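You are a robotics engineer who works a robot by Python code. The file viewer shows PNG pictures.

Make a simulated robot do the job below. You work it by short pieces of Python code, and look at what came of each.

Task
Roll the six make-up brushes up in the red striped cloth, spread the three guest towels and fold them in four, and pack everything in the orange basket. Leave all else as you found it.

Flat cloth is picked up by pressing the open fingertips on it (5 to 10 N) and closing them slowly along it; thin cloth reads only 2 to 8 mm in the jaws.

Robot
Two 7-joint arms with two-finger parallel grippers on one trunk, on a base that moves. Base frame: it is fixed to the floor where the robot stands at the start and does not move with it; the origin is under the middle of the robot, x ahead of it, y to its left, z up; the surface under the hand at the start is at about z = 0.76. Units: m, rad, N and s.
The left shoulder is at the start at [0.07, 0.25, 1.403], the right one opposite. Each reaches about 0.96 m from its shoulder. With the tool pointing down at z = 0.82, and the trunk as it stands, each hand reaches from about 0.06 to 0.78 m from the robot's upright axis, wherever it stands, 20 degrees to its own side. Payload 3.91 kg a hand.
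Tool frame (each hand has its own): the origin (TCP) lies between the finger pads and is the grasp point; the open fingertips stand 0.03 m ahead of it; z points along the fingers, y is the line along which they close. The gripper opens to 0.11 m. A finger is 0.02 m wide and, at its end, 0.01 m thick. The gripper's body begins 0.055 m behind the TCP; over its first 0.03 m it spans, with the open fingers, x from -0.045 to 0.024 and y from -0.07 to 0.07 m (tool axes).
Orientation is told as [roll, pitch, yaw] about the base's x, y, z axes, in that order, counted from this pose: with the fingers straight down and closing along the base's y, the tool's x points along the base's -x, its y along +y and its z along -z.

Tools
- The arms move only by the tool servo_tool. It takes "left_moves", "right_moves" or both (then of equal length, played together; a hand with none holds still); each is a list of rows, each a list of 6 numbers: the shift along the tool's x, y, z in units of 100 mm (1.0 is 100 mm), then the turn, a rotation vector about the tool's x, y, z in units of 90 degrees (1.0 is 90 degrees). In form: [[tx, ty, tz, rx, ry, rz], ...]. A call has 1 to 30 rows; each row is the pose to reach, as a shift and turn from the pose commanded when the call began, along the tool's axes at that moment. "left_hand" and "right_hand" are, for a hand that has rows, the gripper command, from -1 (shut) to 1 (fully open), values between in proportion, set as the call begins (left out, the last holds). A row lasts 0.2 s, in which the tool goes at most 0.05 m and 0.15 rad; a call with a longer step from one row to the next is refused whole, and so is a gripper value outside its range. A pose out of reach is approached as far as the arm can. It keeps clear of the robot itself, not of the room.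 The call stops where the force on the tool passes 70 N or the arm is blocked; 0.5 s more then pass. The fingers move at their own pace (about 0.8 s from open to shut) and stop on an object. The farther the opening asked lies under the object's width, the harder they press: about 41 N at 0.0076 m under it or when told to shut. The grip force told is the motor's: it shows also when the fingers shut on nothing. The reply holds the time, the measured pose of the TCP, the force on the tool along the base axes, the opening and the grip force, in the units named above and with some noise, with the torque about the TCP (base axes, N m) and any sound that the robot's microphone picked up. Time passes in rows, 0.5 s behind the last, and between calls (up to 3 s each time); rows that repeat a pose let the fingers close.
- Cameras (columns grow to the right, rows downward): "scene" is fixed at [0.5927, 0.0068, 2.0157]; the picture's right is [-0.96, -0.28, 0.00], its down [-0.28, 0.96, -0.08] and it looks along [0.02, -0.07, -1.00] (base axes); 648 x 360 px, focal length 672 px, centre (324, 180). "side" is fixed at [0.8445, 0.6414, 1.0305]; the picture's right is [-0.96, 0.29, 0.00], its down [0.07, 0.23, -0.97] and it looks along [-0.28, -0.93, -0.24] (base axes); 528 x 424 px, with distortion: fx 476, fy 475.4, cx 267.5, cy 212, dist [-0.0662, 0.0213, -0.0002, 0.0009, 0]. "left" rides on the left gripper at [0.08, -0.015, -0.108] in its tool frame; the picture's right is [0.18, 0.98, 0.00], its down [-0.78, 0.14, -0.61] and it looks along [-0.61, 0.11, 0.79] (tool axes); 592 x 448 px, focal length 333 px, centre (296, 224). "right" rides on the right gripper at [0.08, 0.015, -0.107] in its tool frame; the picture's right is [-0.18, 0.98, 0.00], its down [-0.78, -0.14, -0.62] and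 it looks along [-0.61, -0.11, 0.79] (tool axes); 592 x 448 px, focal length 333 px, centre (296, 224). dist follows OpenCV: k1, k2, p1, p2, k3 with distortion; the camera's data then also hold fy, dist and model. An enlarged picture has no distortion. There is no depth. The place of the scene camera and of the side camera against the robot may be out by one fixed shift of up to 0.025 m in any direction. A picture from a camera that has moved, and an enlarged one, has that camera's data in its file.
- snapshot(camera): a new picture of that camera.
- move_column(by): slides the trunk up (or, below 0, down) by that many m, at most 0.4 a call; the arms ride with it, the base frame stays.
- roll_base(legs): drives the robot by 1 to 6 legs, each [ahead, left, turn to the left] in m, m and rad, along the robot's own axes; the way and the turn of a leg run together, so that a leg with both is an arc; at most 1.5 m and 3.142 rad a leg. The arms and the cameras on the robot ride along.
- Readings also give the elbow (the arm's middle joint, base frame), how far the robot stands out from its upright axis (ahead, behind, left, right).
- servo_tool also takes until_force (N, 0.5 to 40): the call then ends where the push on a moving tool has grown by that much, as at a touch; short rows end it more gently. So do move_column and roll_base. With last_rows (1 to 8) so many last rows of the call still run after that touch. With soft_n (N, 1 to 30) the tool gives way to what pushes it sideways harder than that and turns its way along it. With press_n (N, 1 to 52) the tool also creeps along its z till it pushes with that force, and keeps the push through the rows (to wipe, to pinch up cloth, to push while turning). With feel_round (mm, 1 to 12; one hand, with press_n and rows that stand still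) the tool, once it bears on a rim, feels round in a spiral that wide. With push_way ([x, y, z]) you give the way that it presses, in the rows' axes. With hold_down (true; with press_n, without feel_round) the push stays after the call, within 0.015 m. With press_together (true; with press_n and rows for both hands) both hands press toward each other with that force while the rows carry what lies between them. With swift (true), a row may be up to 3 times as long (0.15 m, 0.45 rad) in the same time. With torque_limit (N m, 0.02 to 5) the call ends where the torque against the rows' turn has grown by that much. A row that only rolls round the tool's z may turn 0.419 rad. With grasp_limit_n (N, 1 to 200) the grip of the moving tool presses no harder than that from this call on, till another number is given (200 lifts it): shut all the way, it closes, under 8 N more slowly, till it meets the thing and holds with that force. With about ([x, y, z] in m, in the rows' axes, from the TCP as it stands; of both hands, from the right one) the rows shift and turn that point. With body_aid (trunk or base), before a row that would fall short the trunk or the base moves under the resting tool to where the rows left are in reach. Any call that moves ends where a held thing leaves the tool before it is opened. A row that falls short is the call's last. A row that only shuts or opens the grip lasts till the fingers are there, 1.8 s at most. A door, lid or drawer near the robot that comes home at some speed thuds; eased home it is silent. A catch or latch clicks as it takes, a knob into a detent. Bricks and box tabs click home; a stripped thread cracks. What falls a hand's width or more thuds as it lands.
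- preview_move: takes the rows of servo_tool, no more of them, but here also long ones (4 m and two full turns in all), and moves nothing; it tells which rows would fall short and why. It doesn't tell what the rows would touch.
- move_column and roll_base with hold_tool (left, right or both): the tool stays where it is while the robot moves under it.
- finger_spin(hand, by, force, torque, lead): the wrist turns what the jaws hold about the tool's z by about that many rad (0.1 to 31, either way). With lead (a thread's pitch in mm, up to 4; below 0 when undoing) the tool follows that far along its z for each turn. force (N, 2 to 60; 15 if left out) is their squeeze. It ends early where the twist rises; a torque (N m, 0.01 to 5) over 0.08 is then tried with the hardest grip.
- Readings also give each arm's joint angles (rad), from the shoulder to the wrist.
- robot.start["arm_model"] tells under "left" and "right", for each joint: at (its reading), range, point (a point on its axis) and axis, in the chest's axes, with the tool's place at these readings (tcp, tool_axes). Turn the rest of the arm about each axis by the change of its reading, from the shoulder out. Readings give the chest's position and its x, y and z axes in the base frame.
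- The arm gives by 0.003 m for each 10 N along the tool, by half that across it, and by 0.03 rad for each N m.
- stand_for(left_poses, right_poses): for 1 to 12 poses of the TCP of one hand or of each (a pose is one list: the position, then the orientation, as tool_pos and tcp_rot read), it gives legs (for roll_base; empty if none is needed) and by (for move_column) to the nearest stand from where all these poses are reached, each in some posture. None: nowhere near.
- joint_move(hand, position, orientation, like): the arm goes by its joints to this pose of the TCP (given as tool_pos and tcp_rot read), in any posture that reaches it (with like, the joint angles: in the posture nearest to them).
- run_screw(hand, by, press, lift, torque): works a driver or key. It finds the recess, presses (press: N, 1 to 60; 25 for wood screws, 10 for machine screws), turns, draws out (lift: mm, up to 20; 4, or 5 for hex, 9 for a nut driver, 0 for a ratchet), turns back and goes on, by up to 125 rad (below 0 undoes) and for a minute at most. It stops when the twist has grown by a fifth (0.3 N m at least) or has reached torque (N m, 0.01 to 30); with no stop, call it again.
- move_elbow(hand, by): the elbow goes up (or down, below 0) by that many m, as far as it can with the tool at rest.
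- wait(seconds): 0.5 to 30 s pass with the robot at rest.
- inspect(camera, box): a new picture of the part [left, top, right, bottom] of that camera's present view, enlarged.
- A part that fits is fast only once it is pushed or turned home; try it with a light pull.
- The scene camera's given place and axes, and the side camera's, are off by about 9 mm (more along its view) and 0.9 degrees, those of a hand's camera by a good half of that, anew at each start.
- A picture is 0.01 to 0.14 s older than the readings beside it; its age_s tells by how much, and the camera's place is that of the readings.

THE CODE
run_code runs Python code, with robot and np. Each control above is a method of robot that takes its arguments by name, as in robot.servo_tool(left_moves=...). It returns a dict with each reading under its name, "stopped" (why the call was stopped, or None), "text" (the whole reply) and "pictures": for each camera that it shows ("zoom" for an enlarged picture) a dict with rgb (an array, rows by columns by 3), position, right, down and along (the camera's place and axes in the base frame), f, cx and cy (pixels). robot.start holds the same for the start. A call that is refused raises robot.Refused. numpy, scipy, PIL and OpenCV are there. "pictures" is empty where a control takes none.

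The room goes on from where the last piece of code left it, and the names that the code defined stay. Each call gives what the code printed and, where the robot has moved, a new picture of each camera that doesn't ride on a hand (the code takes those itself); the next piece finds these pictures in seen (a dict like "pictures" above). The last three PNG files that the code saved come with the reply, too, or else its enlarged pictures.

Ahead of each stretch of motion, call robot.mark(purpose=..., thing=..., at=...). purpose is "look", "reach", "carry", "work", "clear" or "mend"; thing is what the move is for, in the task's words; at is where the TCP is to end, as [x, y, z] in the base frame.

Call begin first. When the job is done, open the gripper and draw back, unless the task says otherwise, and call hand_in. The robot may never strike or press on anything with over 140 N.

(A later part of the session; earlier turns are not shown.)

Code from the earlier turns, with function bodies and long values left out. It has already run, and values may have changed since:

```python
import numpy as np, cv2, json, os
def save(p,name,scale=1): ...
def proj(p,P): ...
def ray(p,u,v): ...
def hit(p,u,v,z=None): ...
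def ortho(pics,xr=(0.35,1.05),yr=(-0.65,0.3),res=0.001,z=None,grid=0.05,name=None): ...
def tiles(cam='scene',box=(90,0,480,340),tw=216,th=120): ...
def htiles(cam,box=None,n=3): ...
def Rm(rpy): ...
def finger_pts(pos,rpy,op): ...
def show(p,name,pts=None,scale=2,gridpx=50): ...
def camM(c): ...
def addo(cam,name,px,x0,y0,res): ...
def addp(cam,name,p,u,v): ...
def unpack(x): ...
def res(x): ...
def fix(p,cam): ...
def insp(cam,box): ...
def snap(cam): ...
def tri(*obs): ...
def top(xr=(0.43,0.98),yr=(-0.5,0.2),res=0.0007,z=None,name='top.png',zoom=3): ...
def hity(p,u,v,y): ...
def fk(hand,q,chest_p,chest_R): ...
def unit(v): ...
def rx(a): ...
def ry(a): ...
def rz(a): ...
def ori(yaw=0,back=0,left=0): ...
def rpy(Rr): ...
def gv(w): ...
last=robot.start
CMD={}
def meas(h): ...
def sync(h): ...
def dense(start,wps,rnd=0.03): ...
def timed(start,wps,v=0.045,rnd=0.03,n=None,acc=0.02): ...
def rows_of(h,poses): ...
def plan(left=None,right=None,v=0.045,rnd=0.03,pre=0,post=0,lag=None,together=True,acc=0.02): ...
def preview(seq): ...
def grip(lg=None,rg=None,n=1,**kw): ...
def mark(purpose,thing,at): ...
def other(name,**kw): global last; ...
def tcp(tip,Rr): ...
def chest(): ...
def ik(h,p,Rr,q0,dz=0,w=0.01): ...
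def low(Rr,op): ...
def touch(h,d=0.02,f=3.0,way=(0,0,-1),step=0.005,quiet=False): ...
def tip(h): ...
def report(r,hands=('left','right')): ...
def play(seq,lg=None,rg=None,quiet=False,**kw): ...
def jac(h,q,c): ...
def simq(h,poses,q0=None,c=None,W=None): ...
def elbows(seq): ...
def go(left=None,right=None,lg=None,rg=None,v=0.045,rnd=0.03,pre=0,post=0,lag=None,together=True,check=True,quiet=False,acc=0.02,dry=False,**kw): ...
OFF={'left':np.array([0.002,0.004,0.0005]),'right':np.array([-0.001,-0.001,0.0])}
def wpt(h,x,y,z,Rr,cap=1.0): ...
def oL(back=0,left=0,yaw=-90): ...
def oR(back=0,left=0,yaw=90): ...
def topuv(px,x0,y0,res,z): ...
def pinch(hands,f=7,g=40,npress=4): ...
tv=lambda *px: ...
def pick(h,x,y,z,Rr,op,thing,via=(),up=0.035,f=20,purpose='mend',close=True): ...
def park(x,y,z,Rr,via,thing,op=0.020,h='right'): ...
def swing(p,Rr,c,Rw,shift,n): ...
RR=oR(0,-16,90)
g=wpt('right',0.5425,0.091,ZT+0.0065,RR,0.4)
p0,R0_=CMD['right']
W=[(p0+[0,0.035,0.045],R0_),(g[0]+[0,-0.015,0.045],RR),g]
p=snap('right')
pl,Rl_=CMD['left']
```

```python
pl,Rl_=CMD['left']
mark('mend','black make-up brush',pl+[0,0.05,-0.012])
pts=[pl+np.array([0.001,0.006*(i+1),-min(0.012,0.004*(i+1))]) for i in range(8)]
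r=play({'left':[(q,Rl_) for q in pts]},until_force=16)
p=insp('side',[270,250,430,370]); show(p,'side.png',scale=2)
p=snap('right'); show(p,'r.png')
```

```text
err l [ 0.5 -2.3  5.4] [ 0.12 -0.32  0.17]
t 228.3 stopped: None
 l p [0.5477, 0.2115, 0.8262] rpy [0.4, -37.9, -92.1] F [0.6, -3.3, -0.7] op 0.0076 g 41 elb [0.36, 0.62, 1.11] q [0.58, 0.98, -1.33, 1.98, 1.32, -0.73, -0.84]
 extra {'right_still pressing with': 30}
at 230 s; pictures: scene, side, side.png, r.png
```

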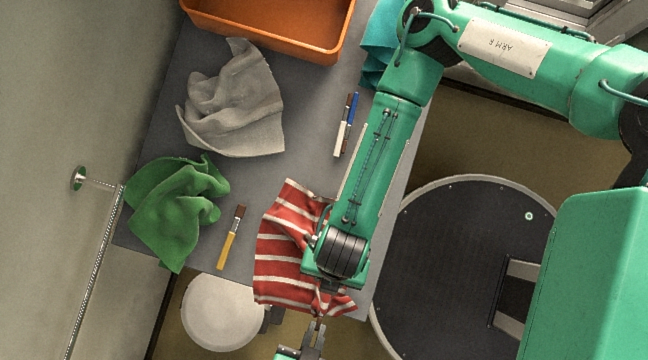

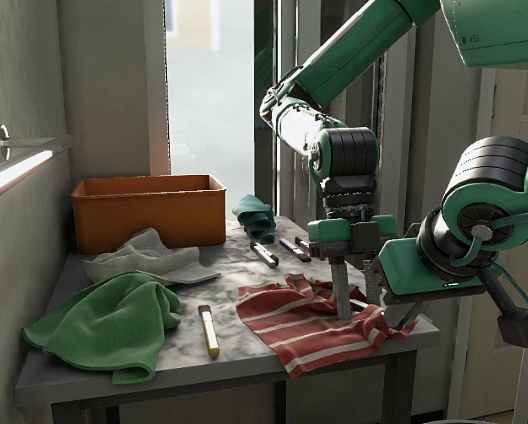

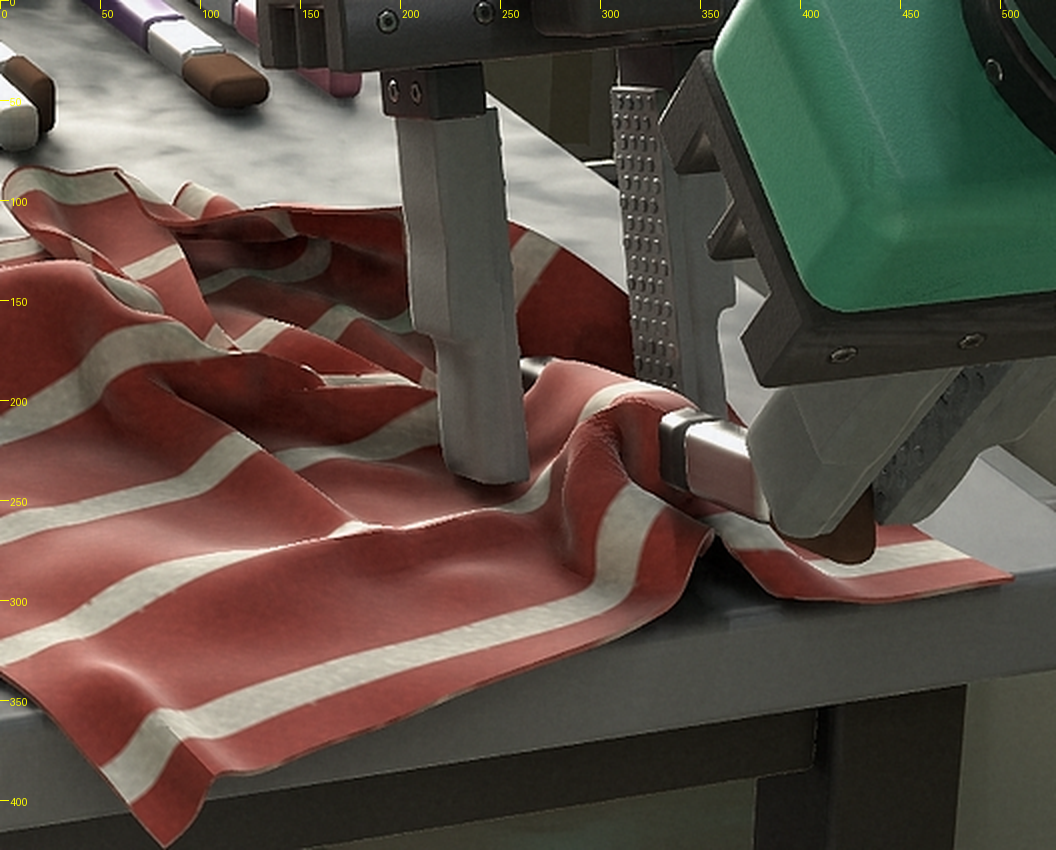

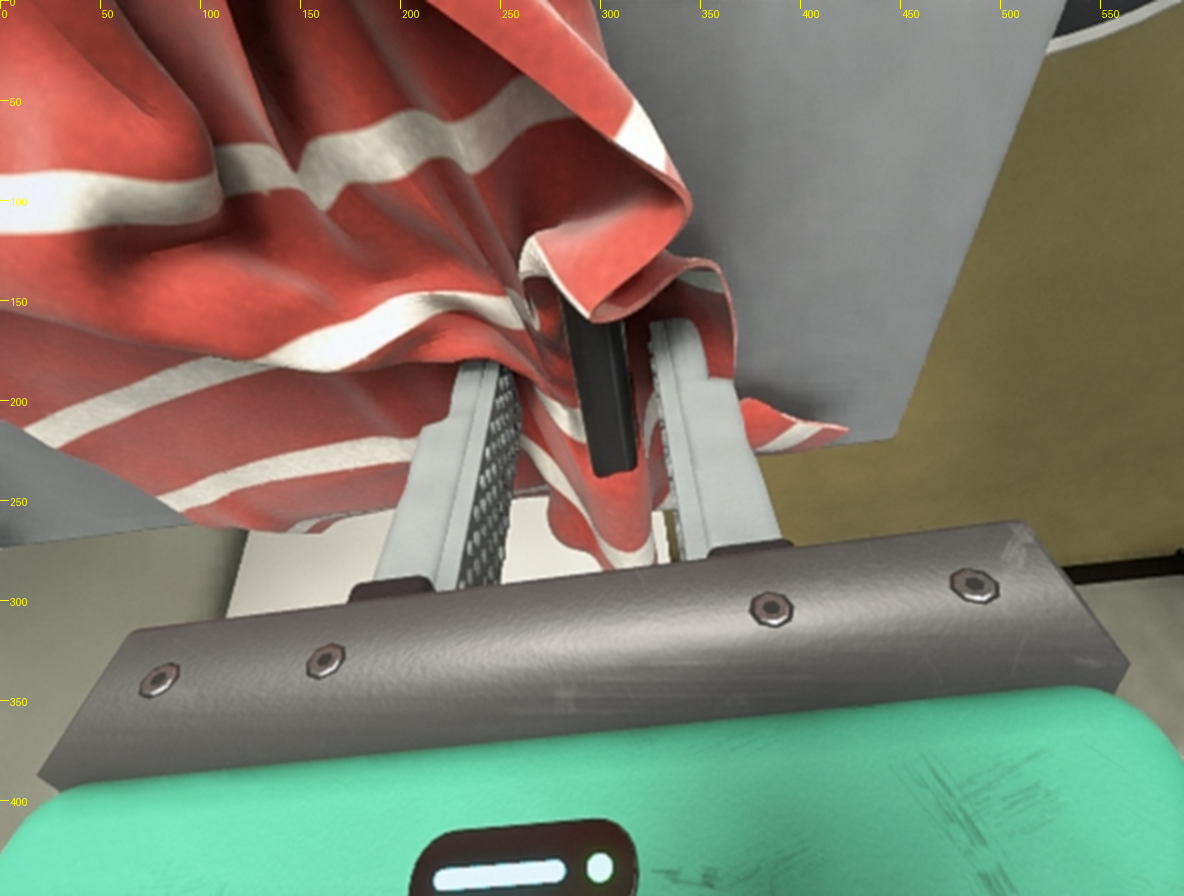

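```python
sync('left')
pl,Rl_=CMD['left']
mark('mend','black make-up brush',pl+[0,0.085,0.004])
pts=[pl+np.array([0.0,0.0085*(i+1),0.0004*(i+1)]) for i in range(10)]
r=play({'left':[(q,Rl_) for q in pts]},until_force=16)
p=insp('side',[270,230,500,400]); show(p,'side.png',scale=2)
p=snap('right'); show(p,'r.png')
top((0.44,0.76),(-0.1,0.32),0.0004,0.775,name='top.png',zoom=6)
```

```text
err l [-1.  -5.5 -1.3] [-0.92 -0.06  0.13]
t 234.0 stopped: None
 l p [0.5467, 0.291, 0.8289] rpy [0.5, -38.8, -92.0] F [3.2, -21.6, -6.2] op 0.0076 g 41 elb [0.33, 0.66, 1.15] q [0.54, 1.14, -1.28, 1.95, 1.58, -0.7, -1.14]
 extra {'right_still pressing with': 30}
at 240 s; pictures: scene, side, side.png, r.png, top.png
```

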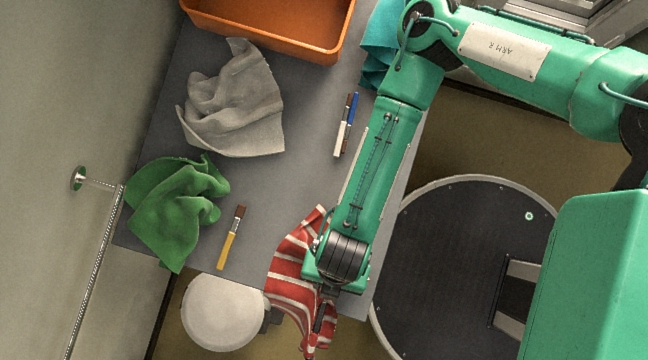

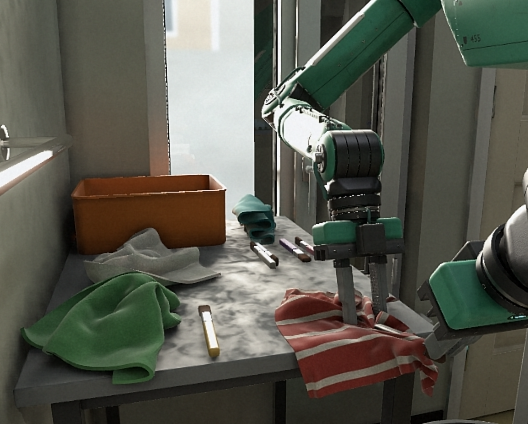

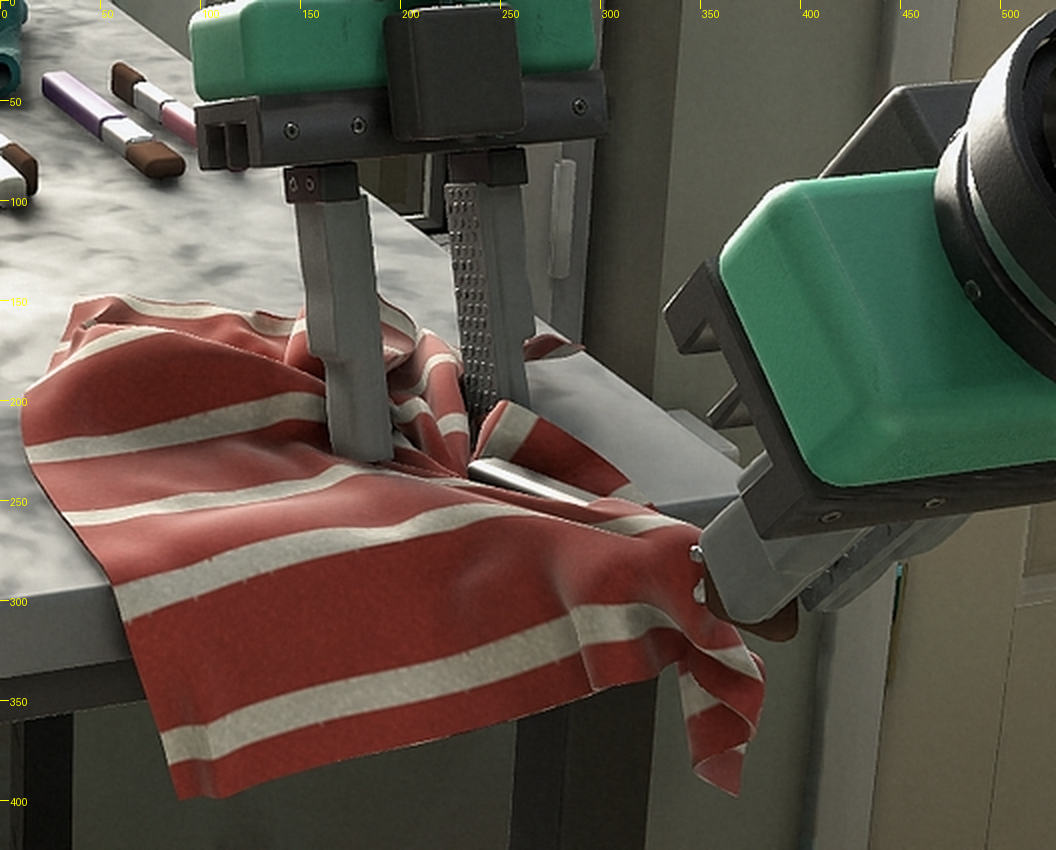

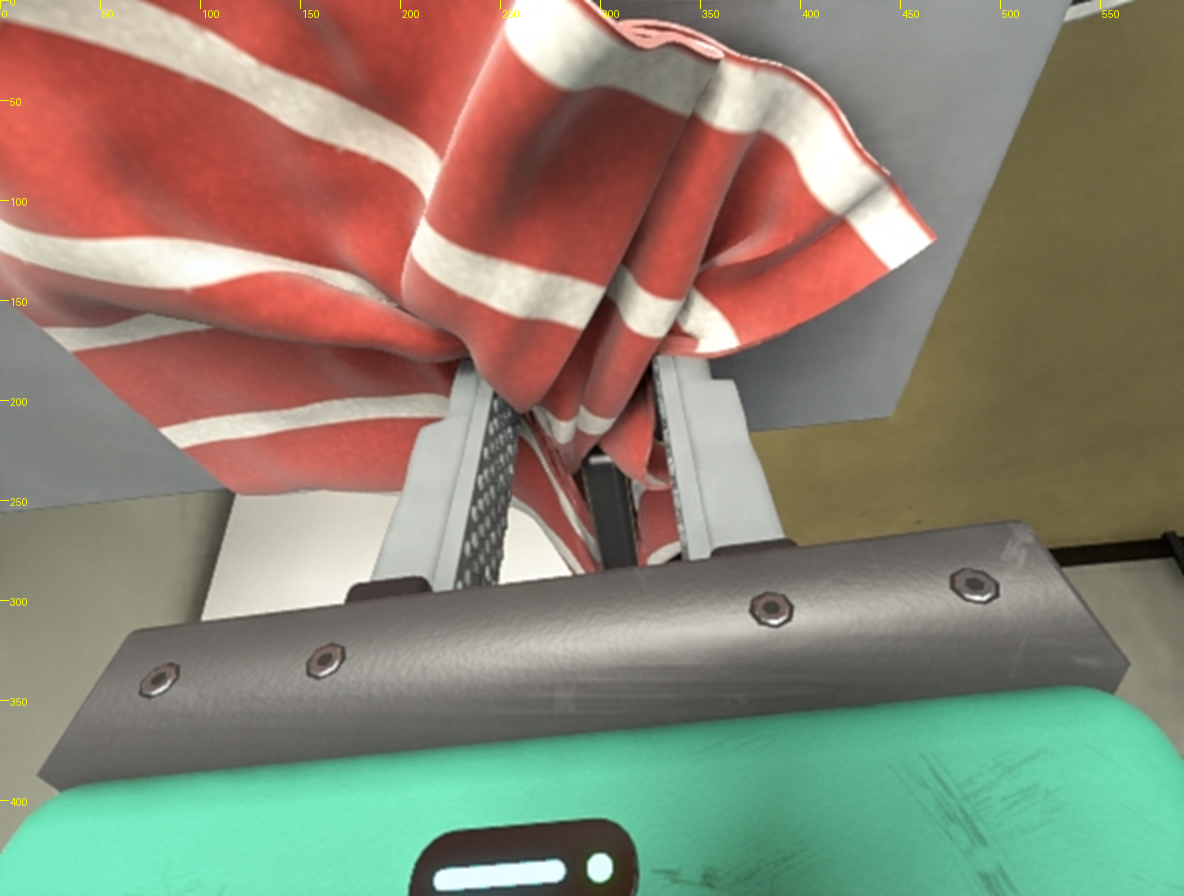

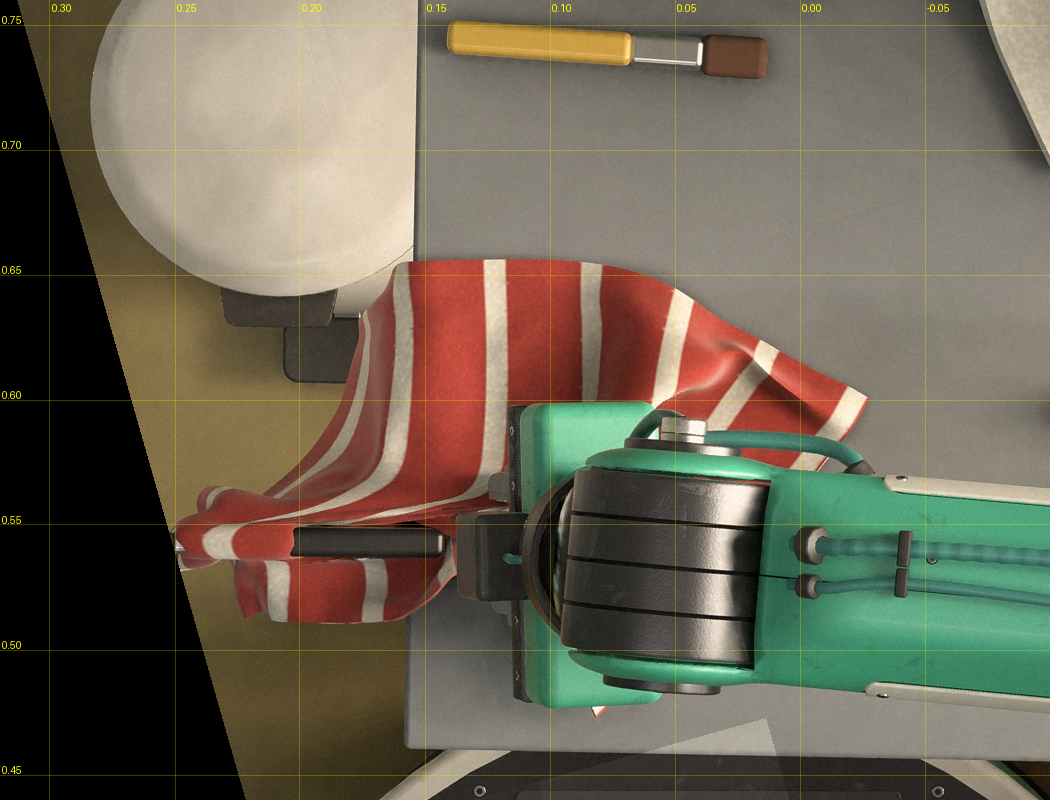

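```python
top((0.48,0.60),(0.10,0.27),0.00015,0.785,name='top.png',zoom=6)
p=insp('left',[200,40,400,240]); show(p,'l.png')
p=insp('side',[350,300,450,390]); show(p,'side.png',scale=2)
print(last['text'][-1500:])
```

```text
t: 234.0
left_tool_pos: [0.5467, 0.291, 0.8289]
left_tcp_rot: [0.009, -0.677, -1.606]
left_contact_force: [3.2, -21.6, -6.2]
left_torque: [-0.33, -0.08, 0.16]
left_opening: 0.0076
left_finger_force: 40.6
left_joint angles: [0.538, 1.14, -1.281, 1.948, 1.585, -0.696, -1.14]
left_elbow: [0.331, 0.655, 1.1479]
right_tool_pos: [0.5423, 0.1058, 0.7908]
right_tcp_rot: [-0.021, -0.332, 1.599]
right_contact_force: [-3.3, 29.6, 40.2]
right_still pressing with: 30
right_torque: [1.0, -0.51, 0.34]
right_opening: 0.0339
right_finger_force: 0.1
right_joint angles: [0.754, 0.36, -1.58, 1.791, 0.777, -1.129, -0.12]
right_elbow: [0.4919, -0.3221, 1.0251]
left joints allow a turn about the tool's z of: [1.745, -4.014]
trunk travel left (down, up): [-0.738, 0.202]
robot x, y, heading: [0.1596, 0.0501, -0.001]
stands out: [0.45, 0.29, 0.69, 0.43]
chest position: [0.1625, 0.0526, 1.3028]
chest axes: [[1.0, -0.0002, -0.001], [0.0002, 1.0, -0.0022], [0.001, 0.0022, 1.0]]
at 246 s; pictures: top.png, l.png, side.png
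```

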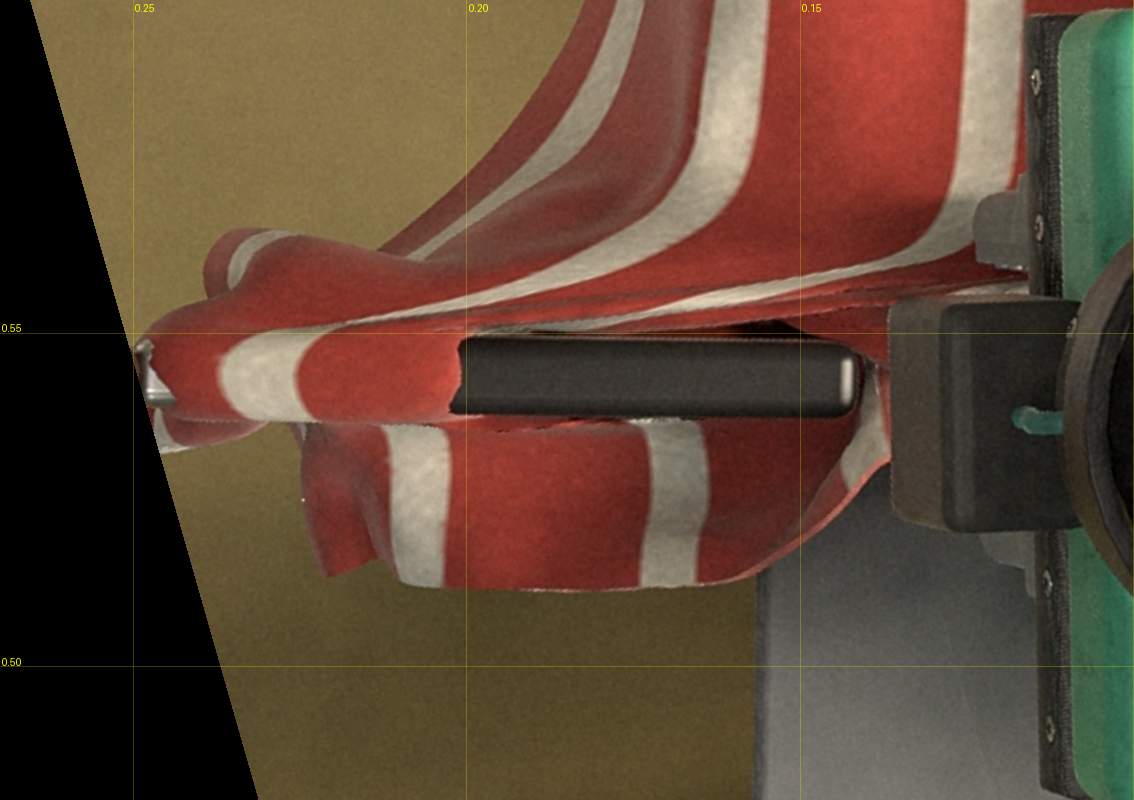

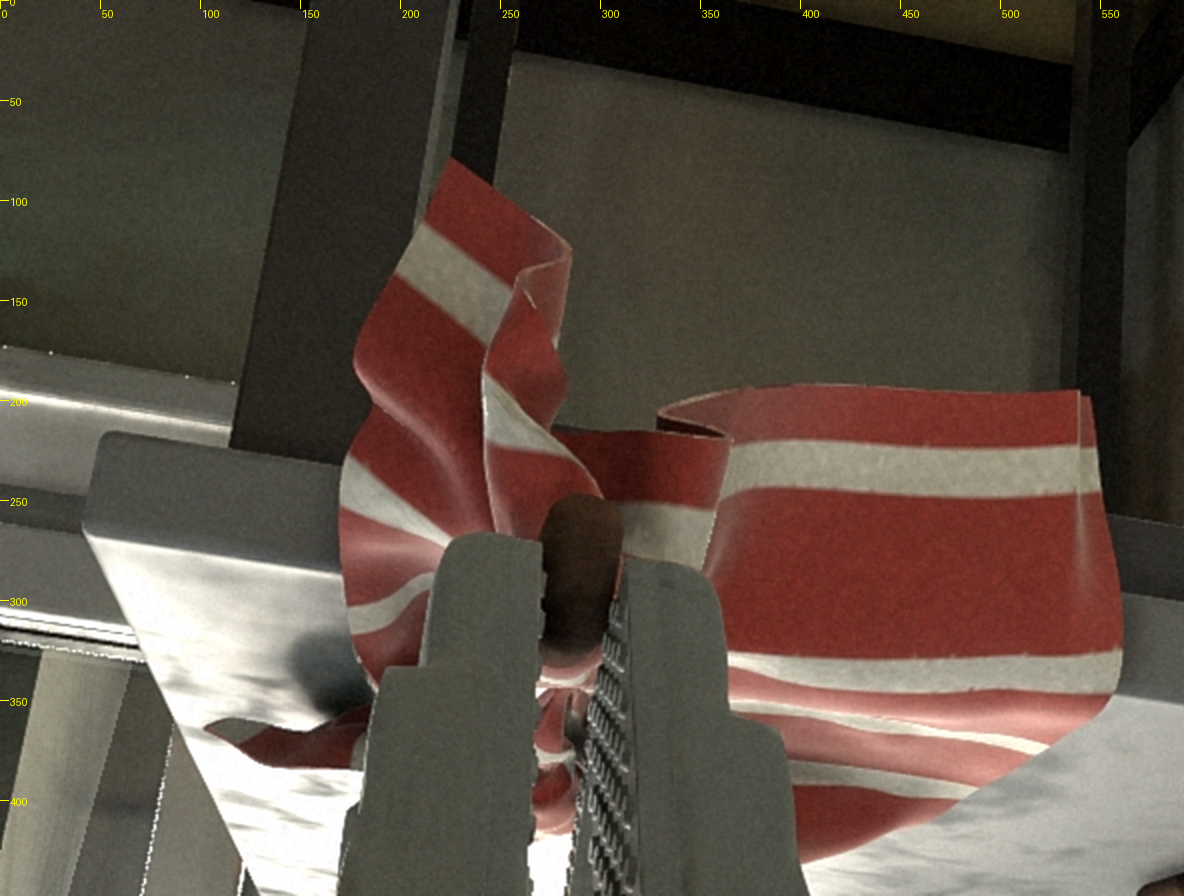

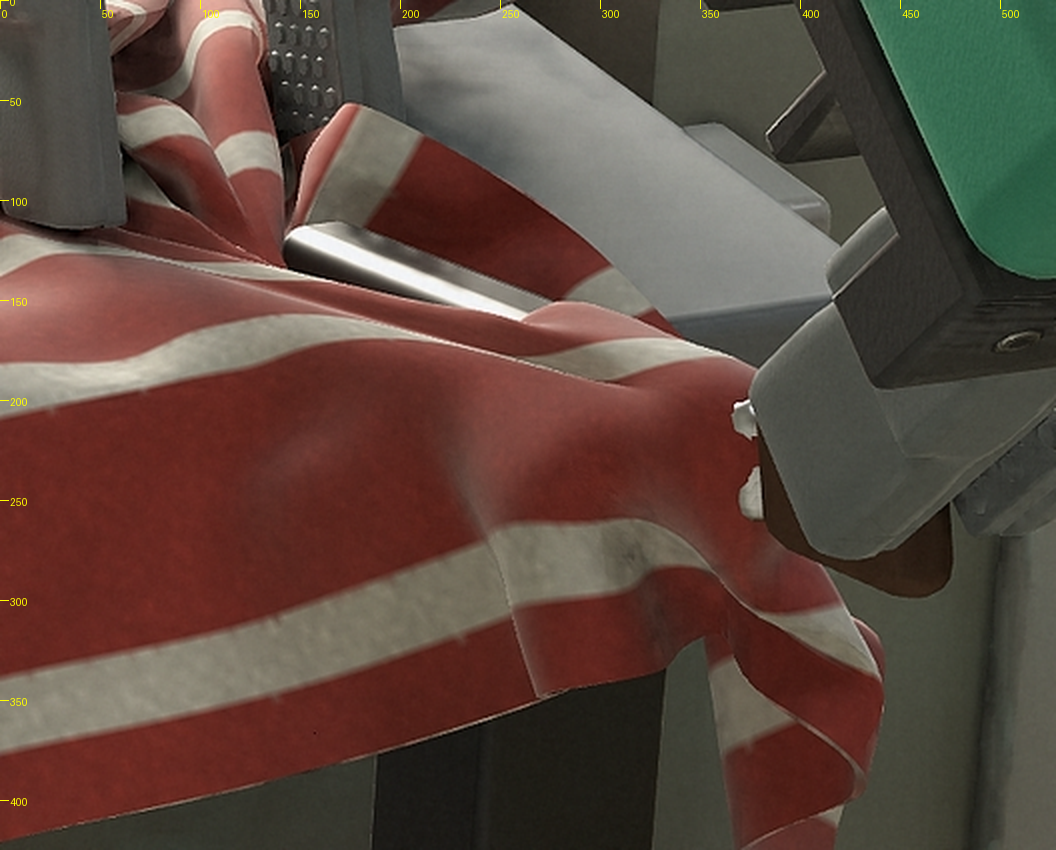

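```python
sync('right'); sync('left')
pl,Rl_=CMD['left']
mark('mend','red striped cloth',CMD['right'][0])
play({'left':[(pl+[0,-0.012,0],Rl_)]*2})
sync('right')
r=play({'right':[CMD['right']]*3},rg=0,press_n=8,grasp_limit_n=200)
p=snap('right'); show(p,'r.png')
p=insp('side',[270,230,500,400]); show(p,'side.png',scale=2)
```

```text
err l [-0.1  4.2  0.6] [ 0.58  0.07 -0.13]
t 246.9 stopped: None
 l p [0.5466, 0.2832, 0.8295] rpy [0.4, -38.2, -92.1] F [1.1, -11.2, -2.3] op 0.0076 g 41 elb [0.33, 0.65, 1.14] q [0.55, 1.12, -1.28, 1.96, 1.54, -0.71, -1.09]
 extra {'right_still pressing with': 30}
  err r [  0.9 -11.2   0.7] [-1.38  0.53 -0.39]
t 252.7 stopped: None
 r p [0.5432, 0.0931, 0.7915] rpy [-0.4, -17.4, 90.4] F [0.4, 17.0, 13.5] op 0.0062 g 7 elb [0.49, -0.33, 1.03] q [0.76, 0.38, -1.58, 1.8, 0.78, -1.16, -0.1]
 extra {'left_mean force': [-0.55, -17.94, -3.91], 'right_mean force': [0.74, 16.91, 12.82]}
at 254 s; pictures: scene, side, r.png, side.png
```

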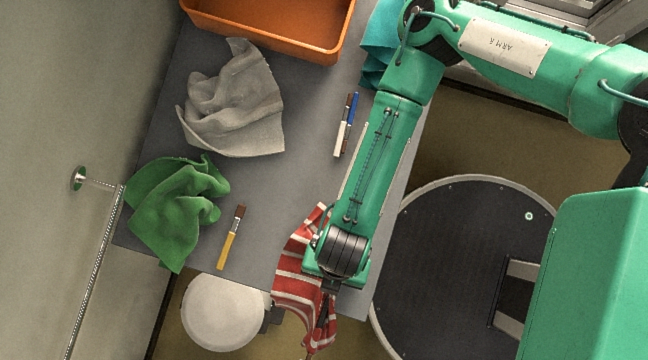

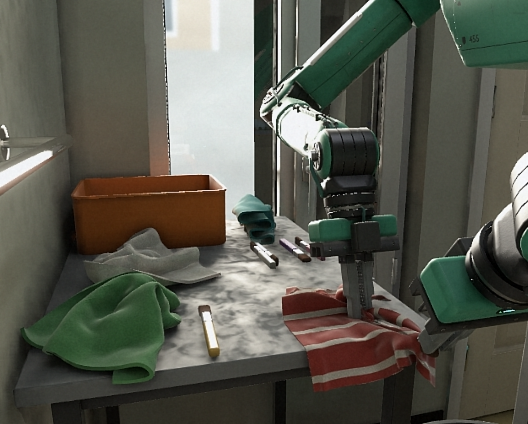

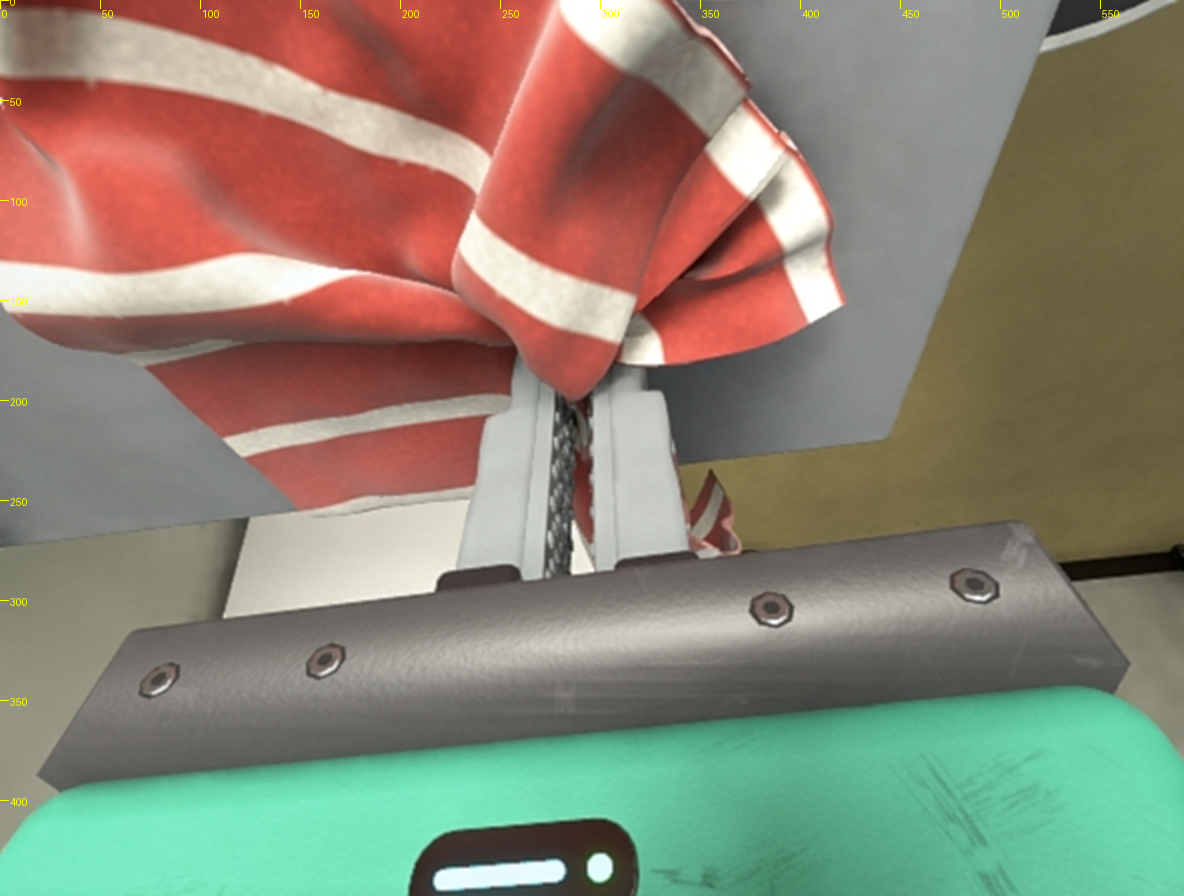

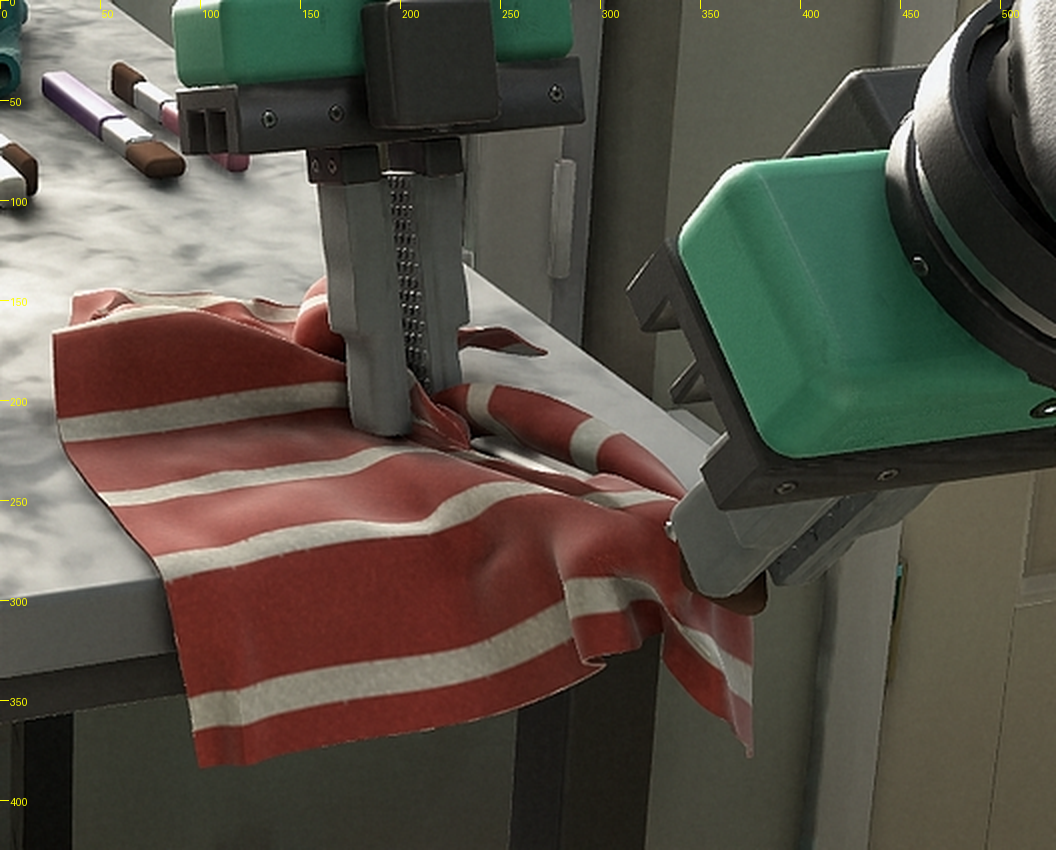

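```python
sync('right'); sync('left')
pl,Rl_=CMD['left']; pr,Rr_=CMD['right']
d=np.array([0.035,-0.11,0.012])
mark('mend','red striped cloth',pr+d)
r=go(left=[(pl+[0,-0.012,0.008],Rl_),(pl+d+[0,-0.008,-0.004],Rl_)],right=[(pr+[0,-0.004,0.010],Rr_),(pr+d,Rr_)],v=0.03,rnd=0.008,rg=0)
top((0.44,0.76),(-0.15,0.27),0.0004,0.78,name='top.png',zoom=6)
p=insp('side',[230,230,460,400]); show(p,'side.png',scale=2)
```

```text
err l [ 0.8  5.  -2. ] [0.52 0.07 0.16]
  err r [-1.7 -4.9 -3.2] [-1.15  0.38 -0.28]
t 256.4 stopped: None
 l p [0.5818, 0.1663, 0.8351] rpy [0.0, -38.1, -92.1] F [-0.7, -7.5, -0.5] op 0.0076 g 40 elb [0.4, 0.59, 1.09] q [0.65, 0.86, -1.33, 1.92, 1.3, -0.79, -0.76]
 r p [0.5765, -0.0218, 0.8003] rpy [0.0, -16.3, 90.0] F [-0.2, 7.2, 1.9] op 0.0062 g 7 elb [0.47, -0.42, 1.07] q [0.8, 0.64, -1.55, 1.89, 0.91, -1.09, -0.27]
at 263 s; pictures: scene, side, top.png, side.png
```

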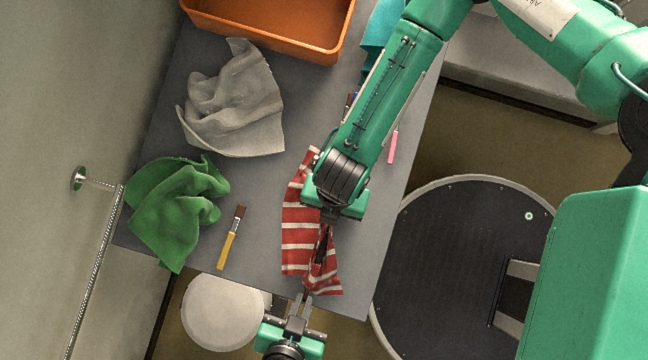

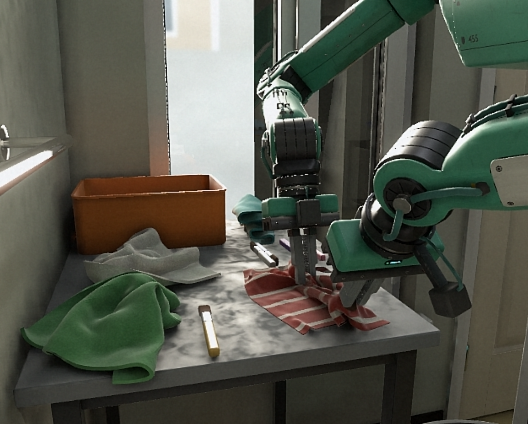

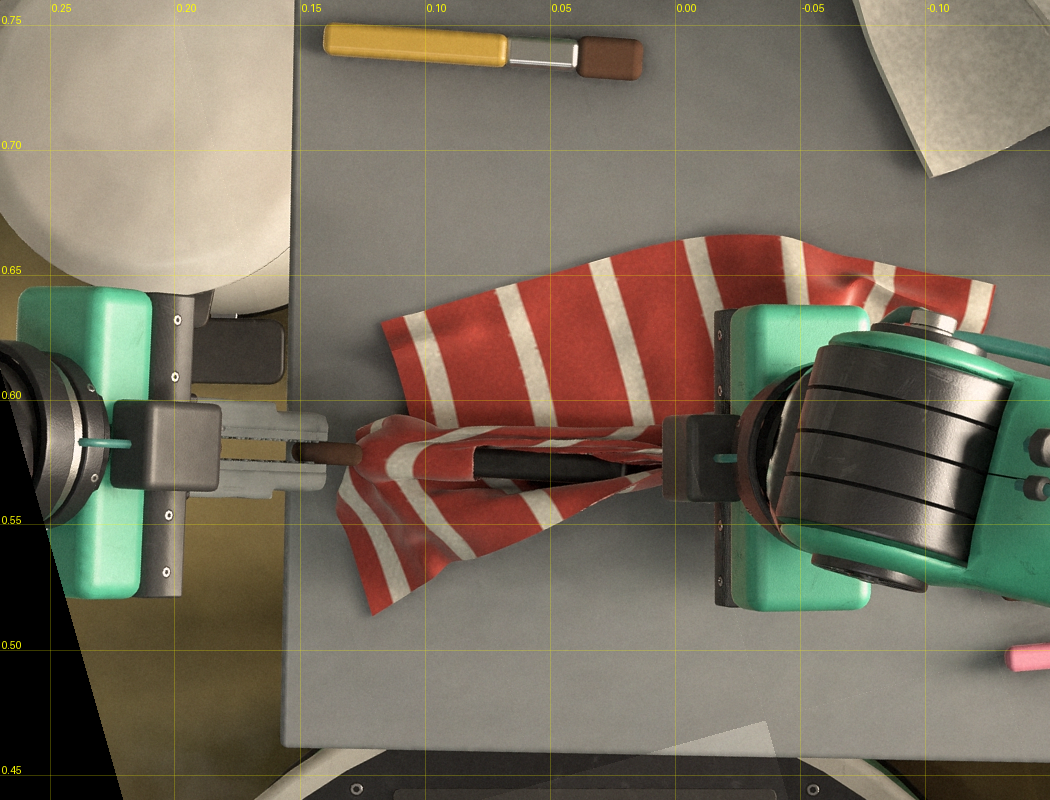

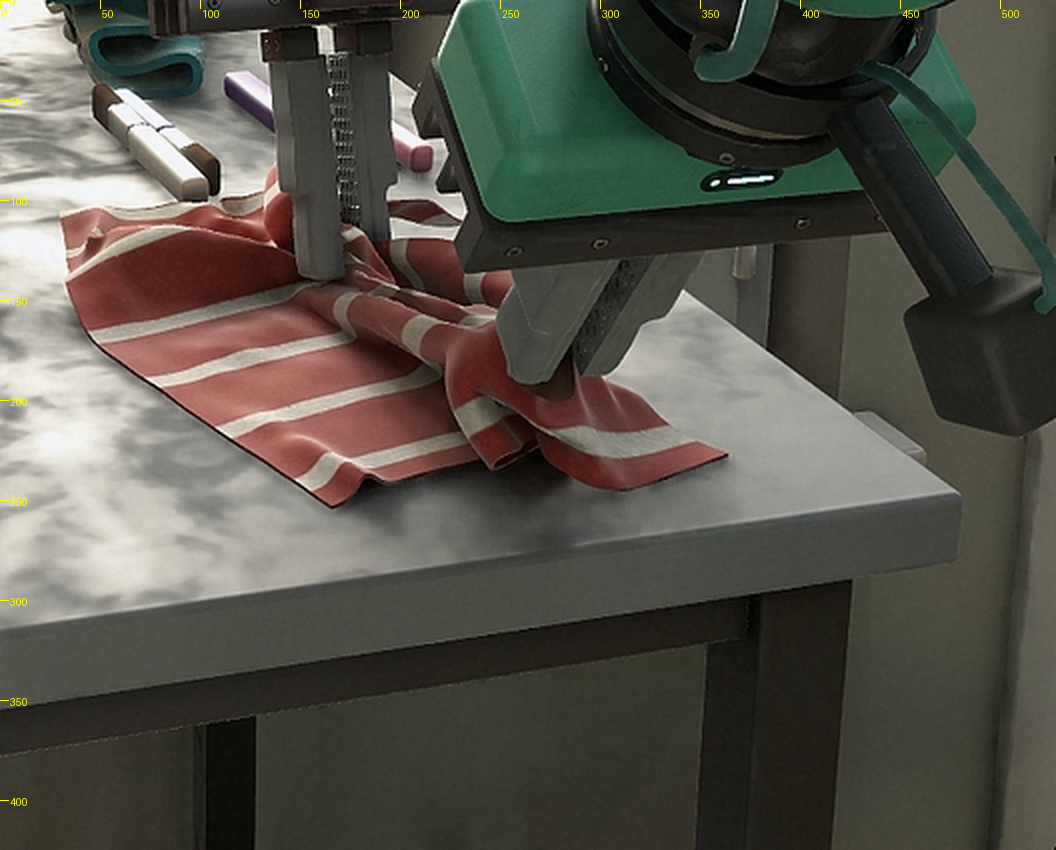

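```python
sync('right'); sync('left')
grip(rg=0,grasp_limit_n=40)
sync('right'); sync('left')
pl,Rl_=CMD['left']
G=tip('right')+OFF['right']; B=np.array([0.5765,0.092,0.795])+OFF['left']
L=np.linalg.norm(B-G); print(G,B,L)
u=np.array([0,np.cos(np.radians(32)),np.sin(np.radians(32))])
rows=[]
for i in range(3):
    a=np.radians(13+19*(i+1)/3); Bi=G+L*np.array([0,np.cos(a),np.sin(a)]); rows.append((Bi+(pl-B),Rl_))
for i in range(9):
    Q=rz(-6.5*(i+1)); Bi=G+(L+0.001*(i+1))*u; rows.append((Bi+Q@(pl-B),Q@Rl_))
print(preview({'left':rows}))
mark('mend','black make-up brush',rows[-1][0])
r=play({'left':rows},until_force=18)
top((0.44,0.76),(-0.15,0.27),0.0004,0.80,name='top.png',zoom=6)
p=insp('side',[230,230,460,400]); show(p,'side.png',scale=2)
```

```text
err r [0.1 0.4 0.1] [0.11 0.   0.  ]
t 266.5 stopped: None
 r p [0.5766, -0.0214, 0.8004] rpy [0.0, -16.4, 90.0] F [-0.2, 7.6, 1.9] op 0.0062 g 7 elb [0.47, -0.42, 1.07] q [0.8, 0.63, -1.55, 1.89, 0.91, -1.09, -0.27]
 extra {'left_mean force': [-0.68, -7.96, -0.83], 'right_mean force': [-0.05, 7.6, 1.87]}
[ 0.57559828 -0.01393649  0.7716186 ] [0.5785 0.096  0.7955] 0.1125378751551772
every row is in reach
  err l [ 1.4  0.1 -0.6] [ 0.33 -0.21  0.55]
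t 271.7 stopped: None
 l p [0.6383, 0.1229, 0.8746] rpy [-0.2, -37.8, -149.9] F [-0.3, -4.2, -1.6] op 0.0076 g 41 elb [0.53, 0.48, 1.1] q [0.95, 0.51, -1.39, 1.52, 1.7, -1.47, -1.71]
at 278 s; pictures: scene, side, top.png, side.png
```

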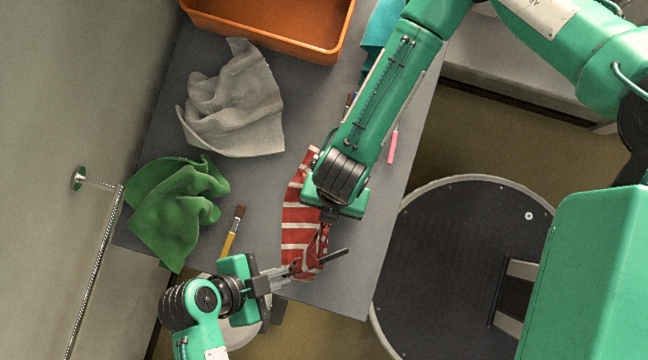

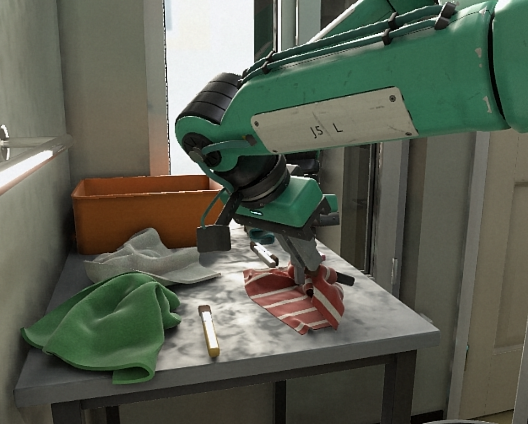

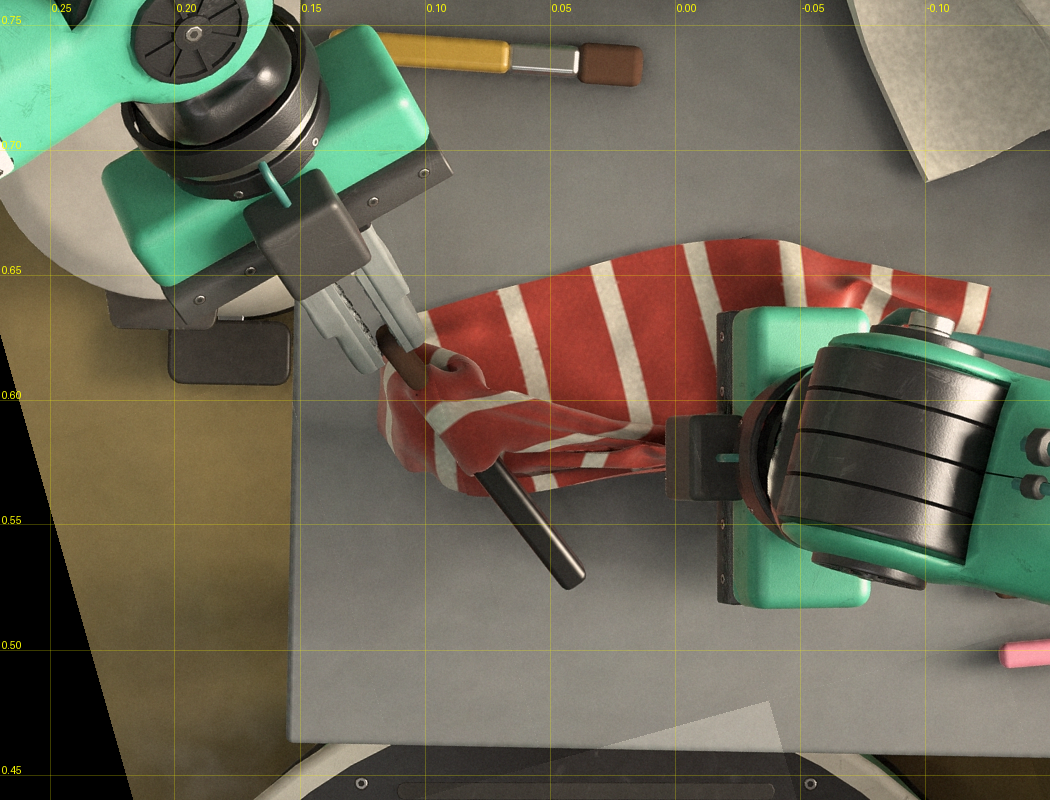

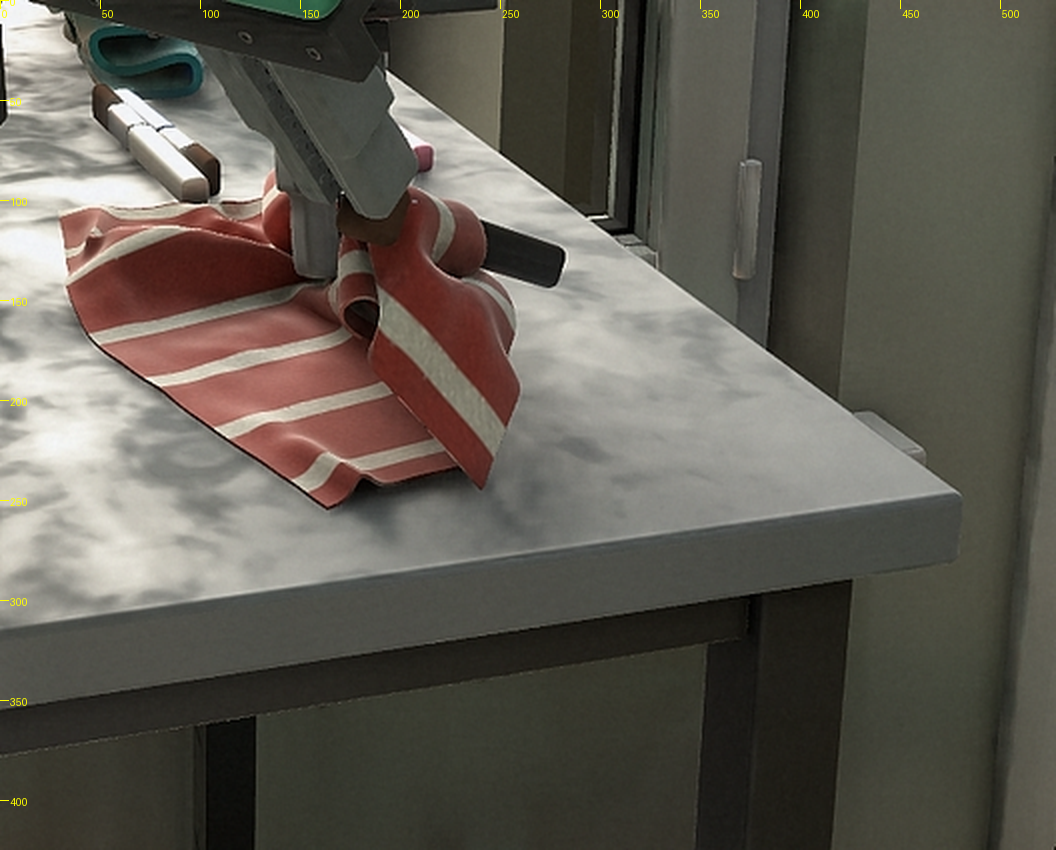

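```python
sync('left')
pl,Rl_=CMD['left']
u=np.array([0.12,np.cos(np.radians(25)),np.sin(np.radians(25))]); u/=np.linalg.norm(u)
rows=[(pl+u*0.004*(i+1),Rl_) for i in range(8)]
mark('mend','black make-up brush',rows[-1][0])
r=play({'left':rows},until_force=12)
print(r['right_contact_force'],r['right_opening'],r['right_finger_force'])
top((0.48,0.70),(-0.05,0.22),0.00025,0.83,name='top.png',zoom=6)
p=insp('side',[270,240,400,350]); show(p,'side.png',scale=2)
p=insp('left',[150,30,450,260]); show(p,'l.png')
```

```text
err l [ -1.4 -11.3  -9.3] [ 0.24  0.14 -0.33]
t 279.9 stopped: stopped in row 5 (left hand): the held thing left the tool; the commanded pose is now the measured one
 l p [0.6407, 0.1404, 0.8787] rpy [-0.6, -37.8, -150.0] F [0.2, -0.2, 0.2] op 0.0000 g 32 elb [0.52, 0.49, 1.1] q [0.95, 0.54, -1.38, 1.52, 1.71, -1.49, -1.73]
[-0.7, -0.1, 0.5] 0.0062 6.4
at 281 s; pictures: scene, side, top.png, side.png, l.png
```

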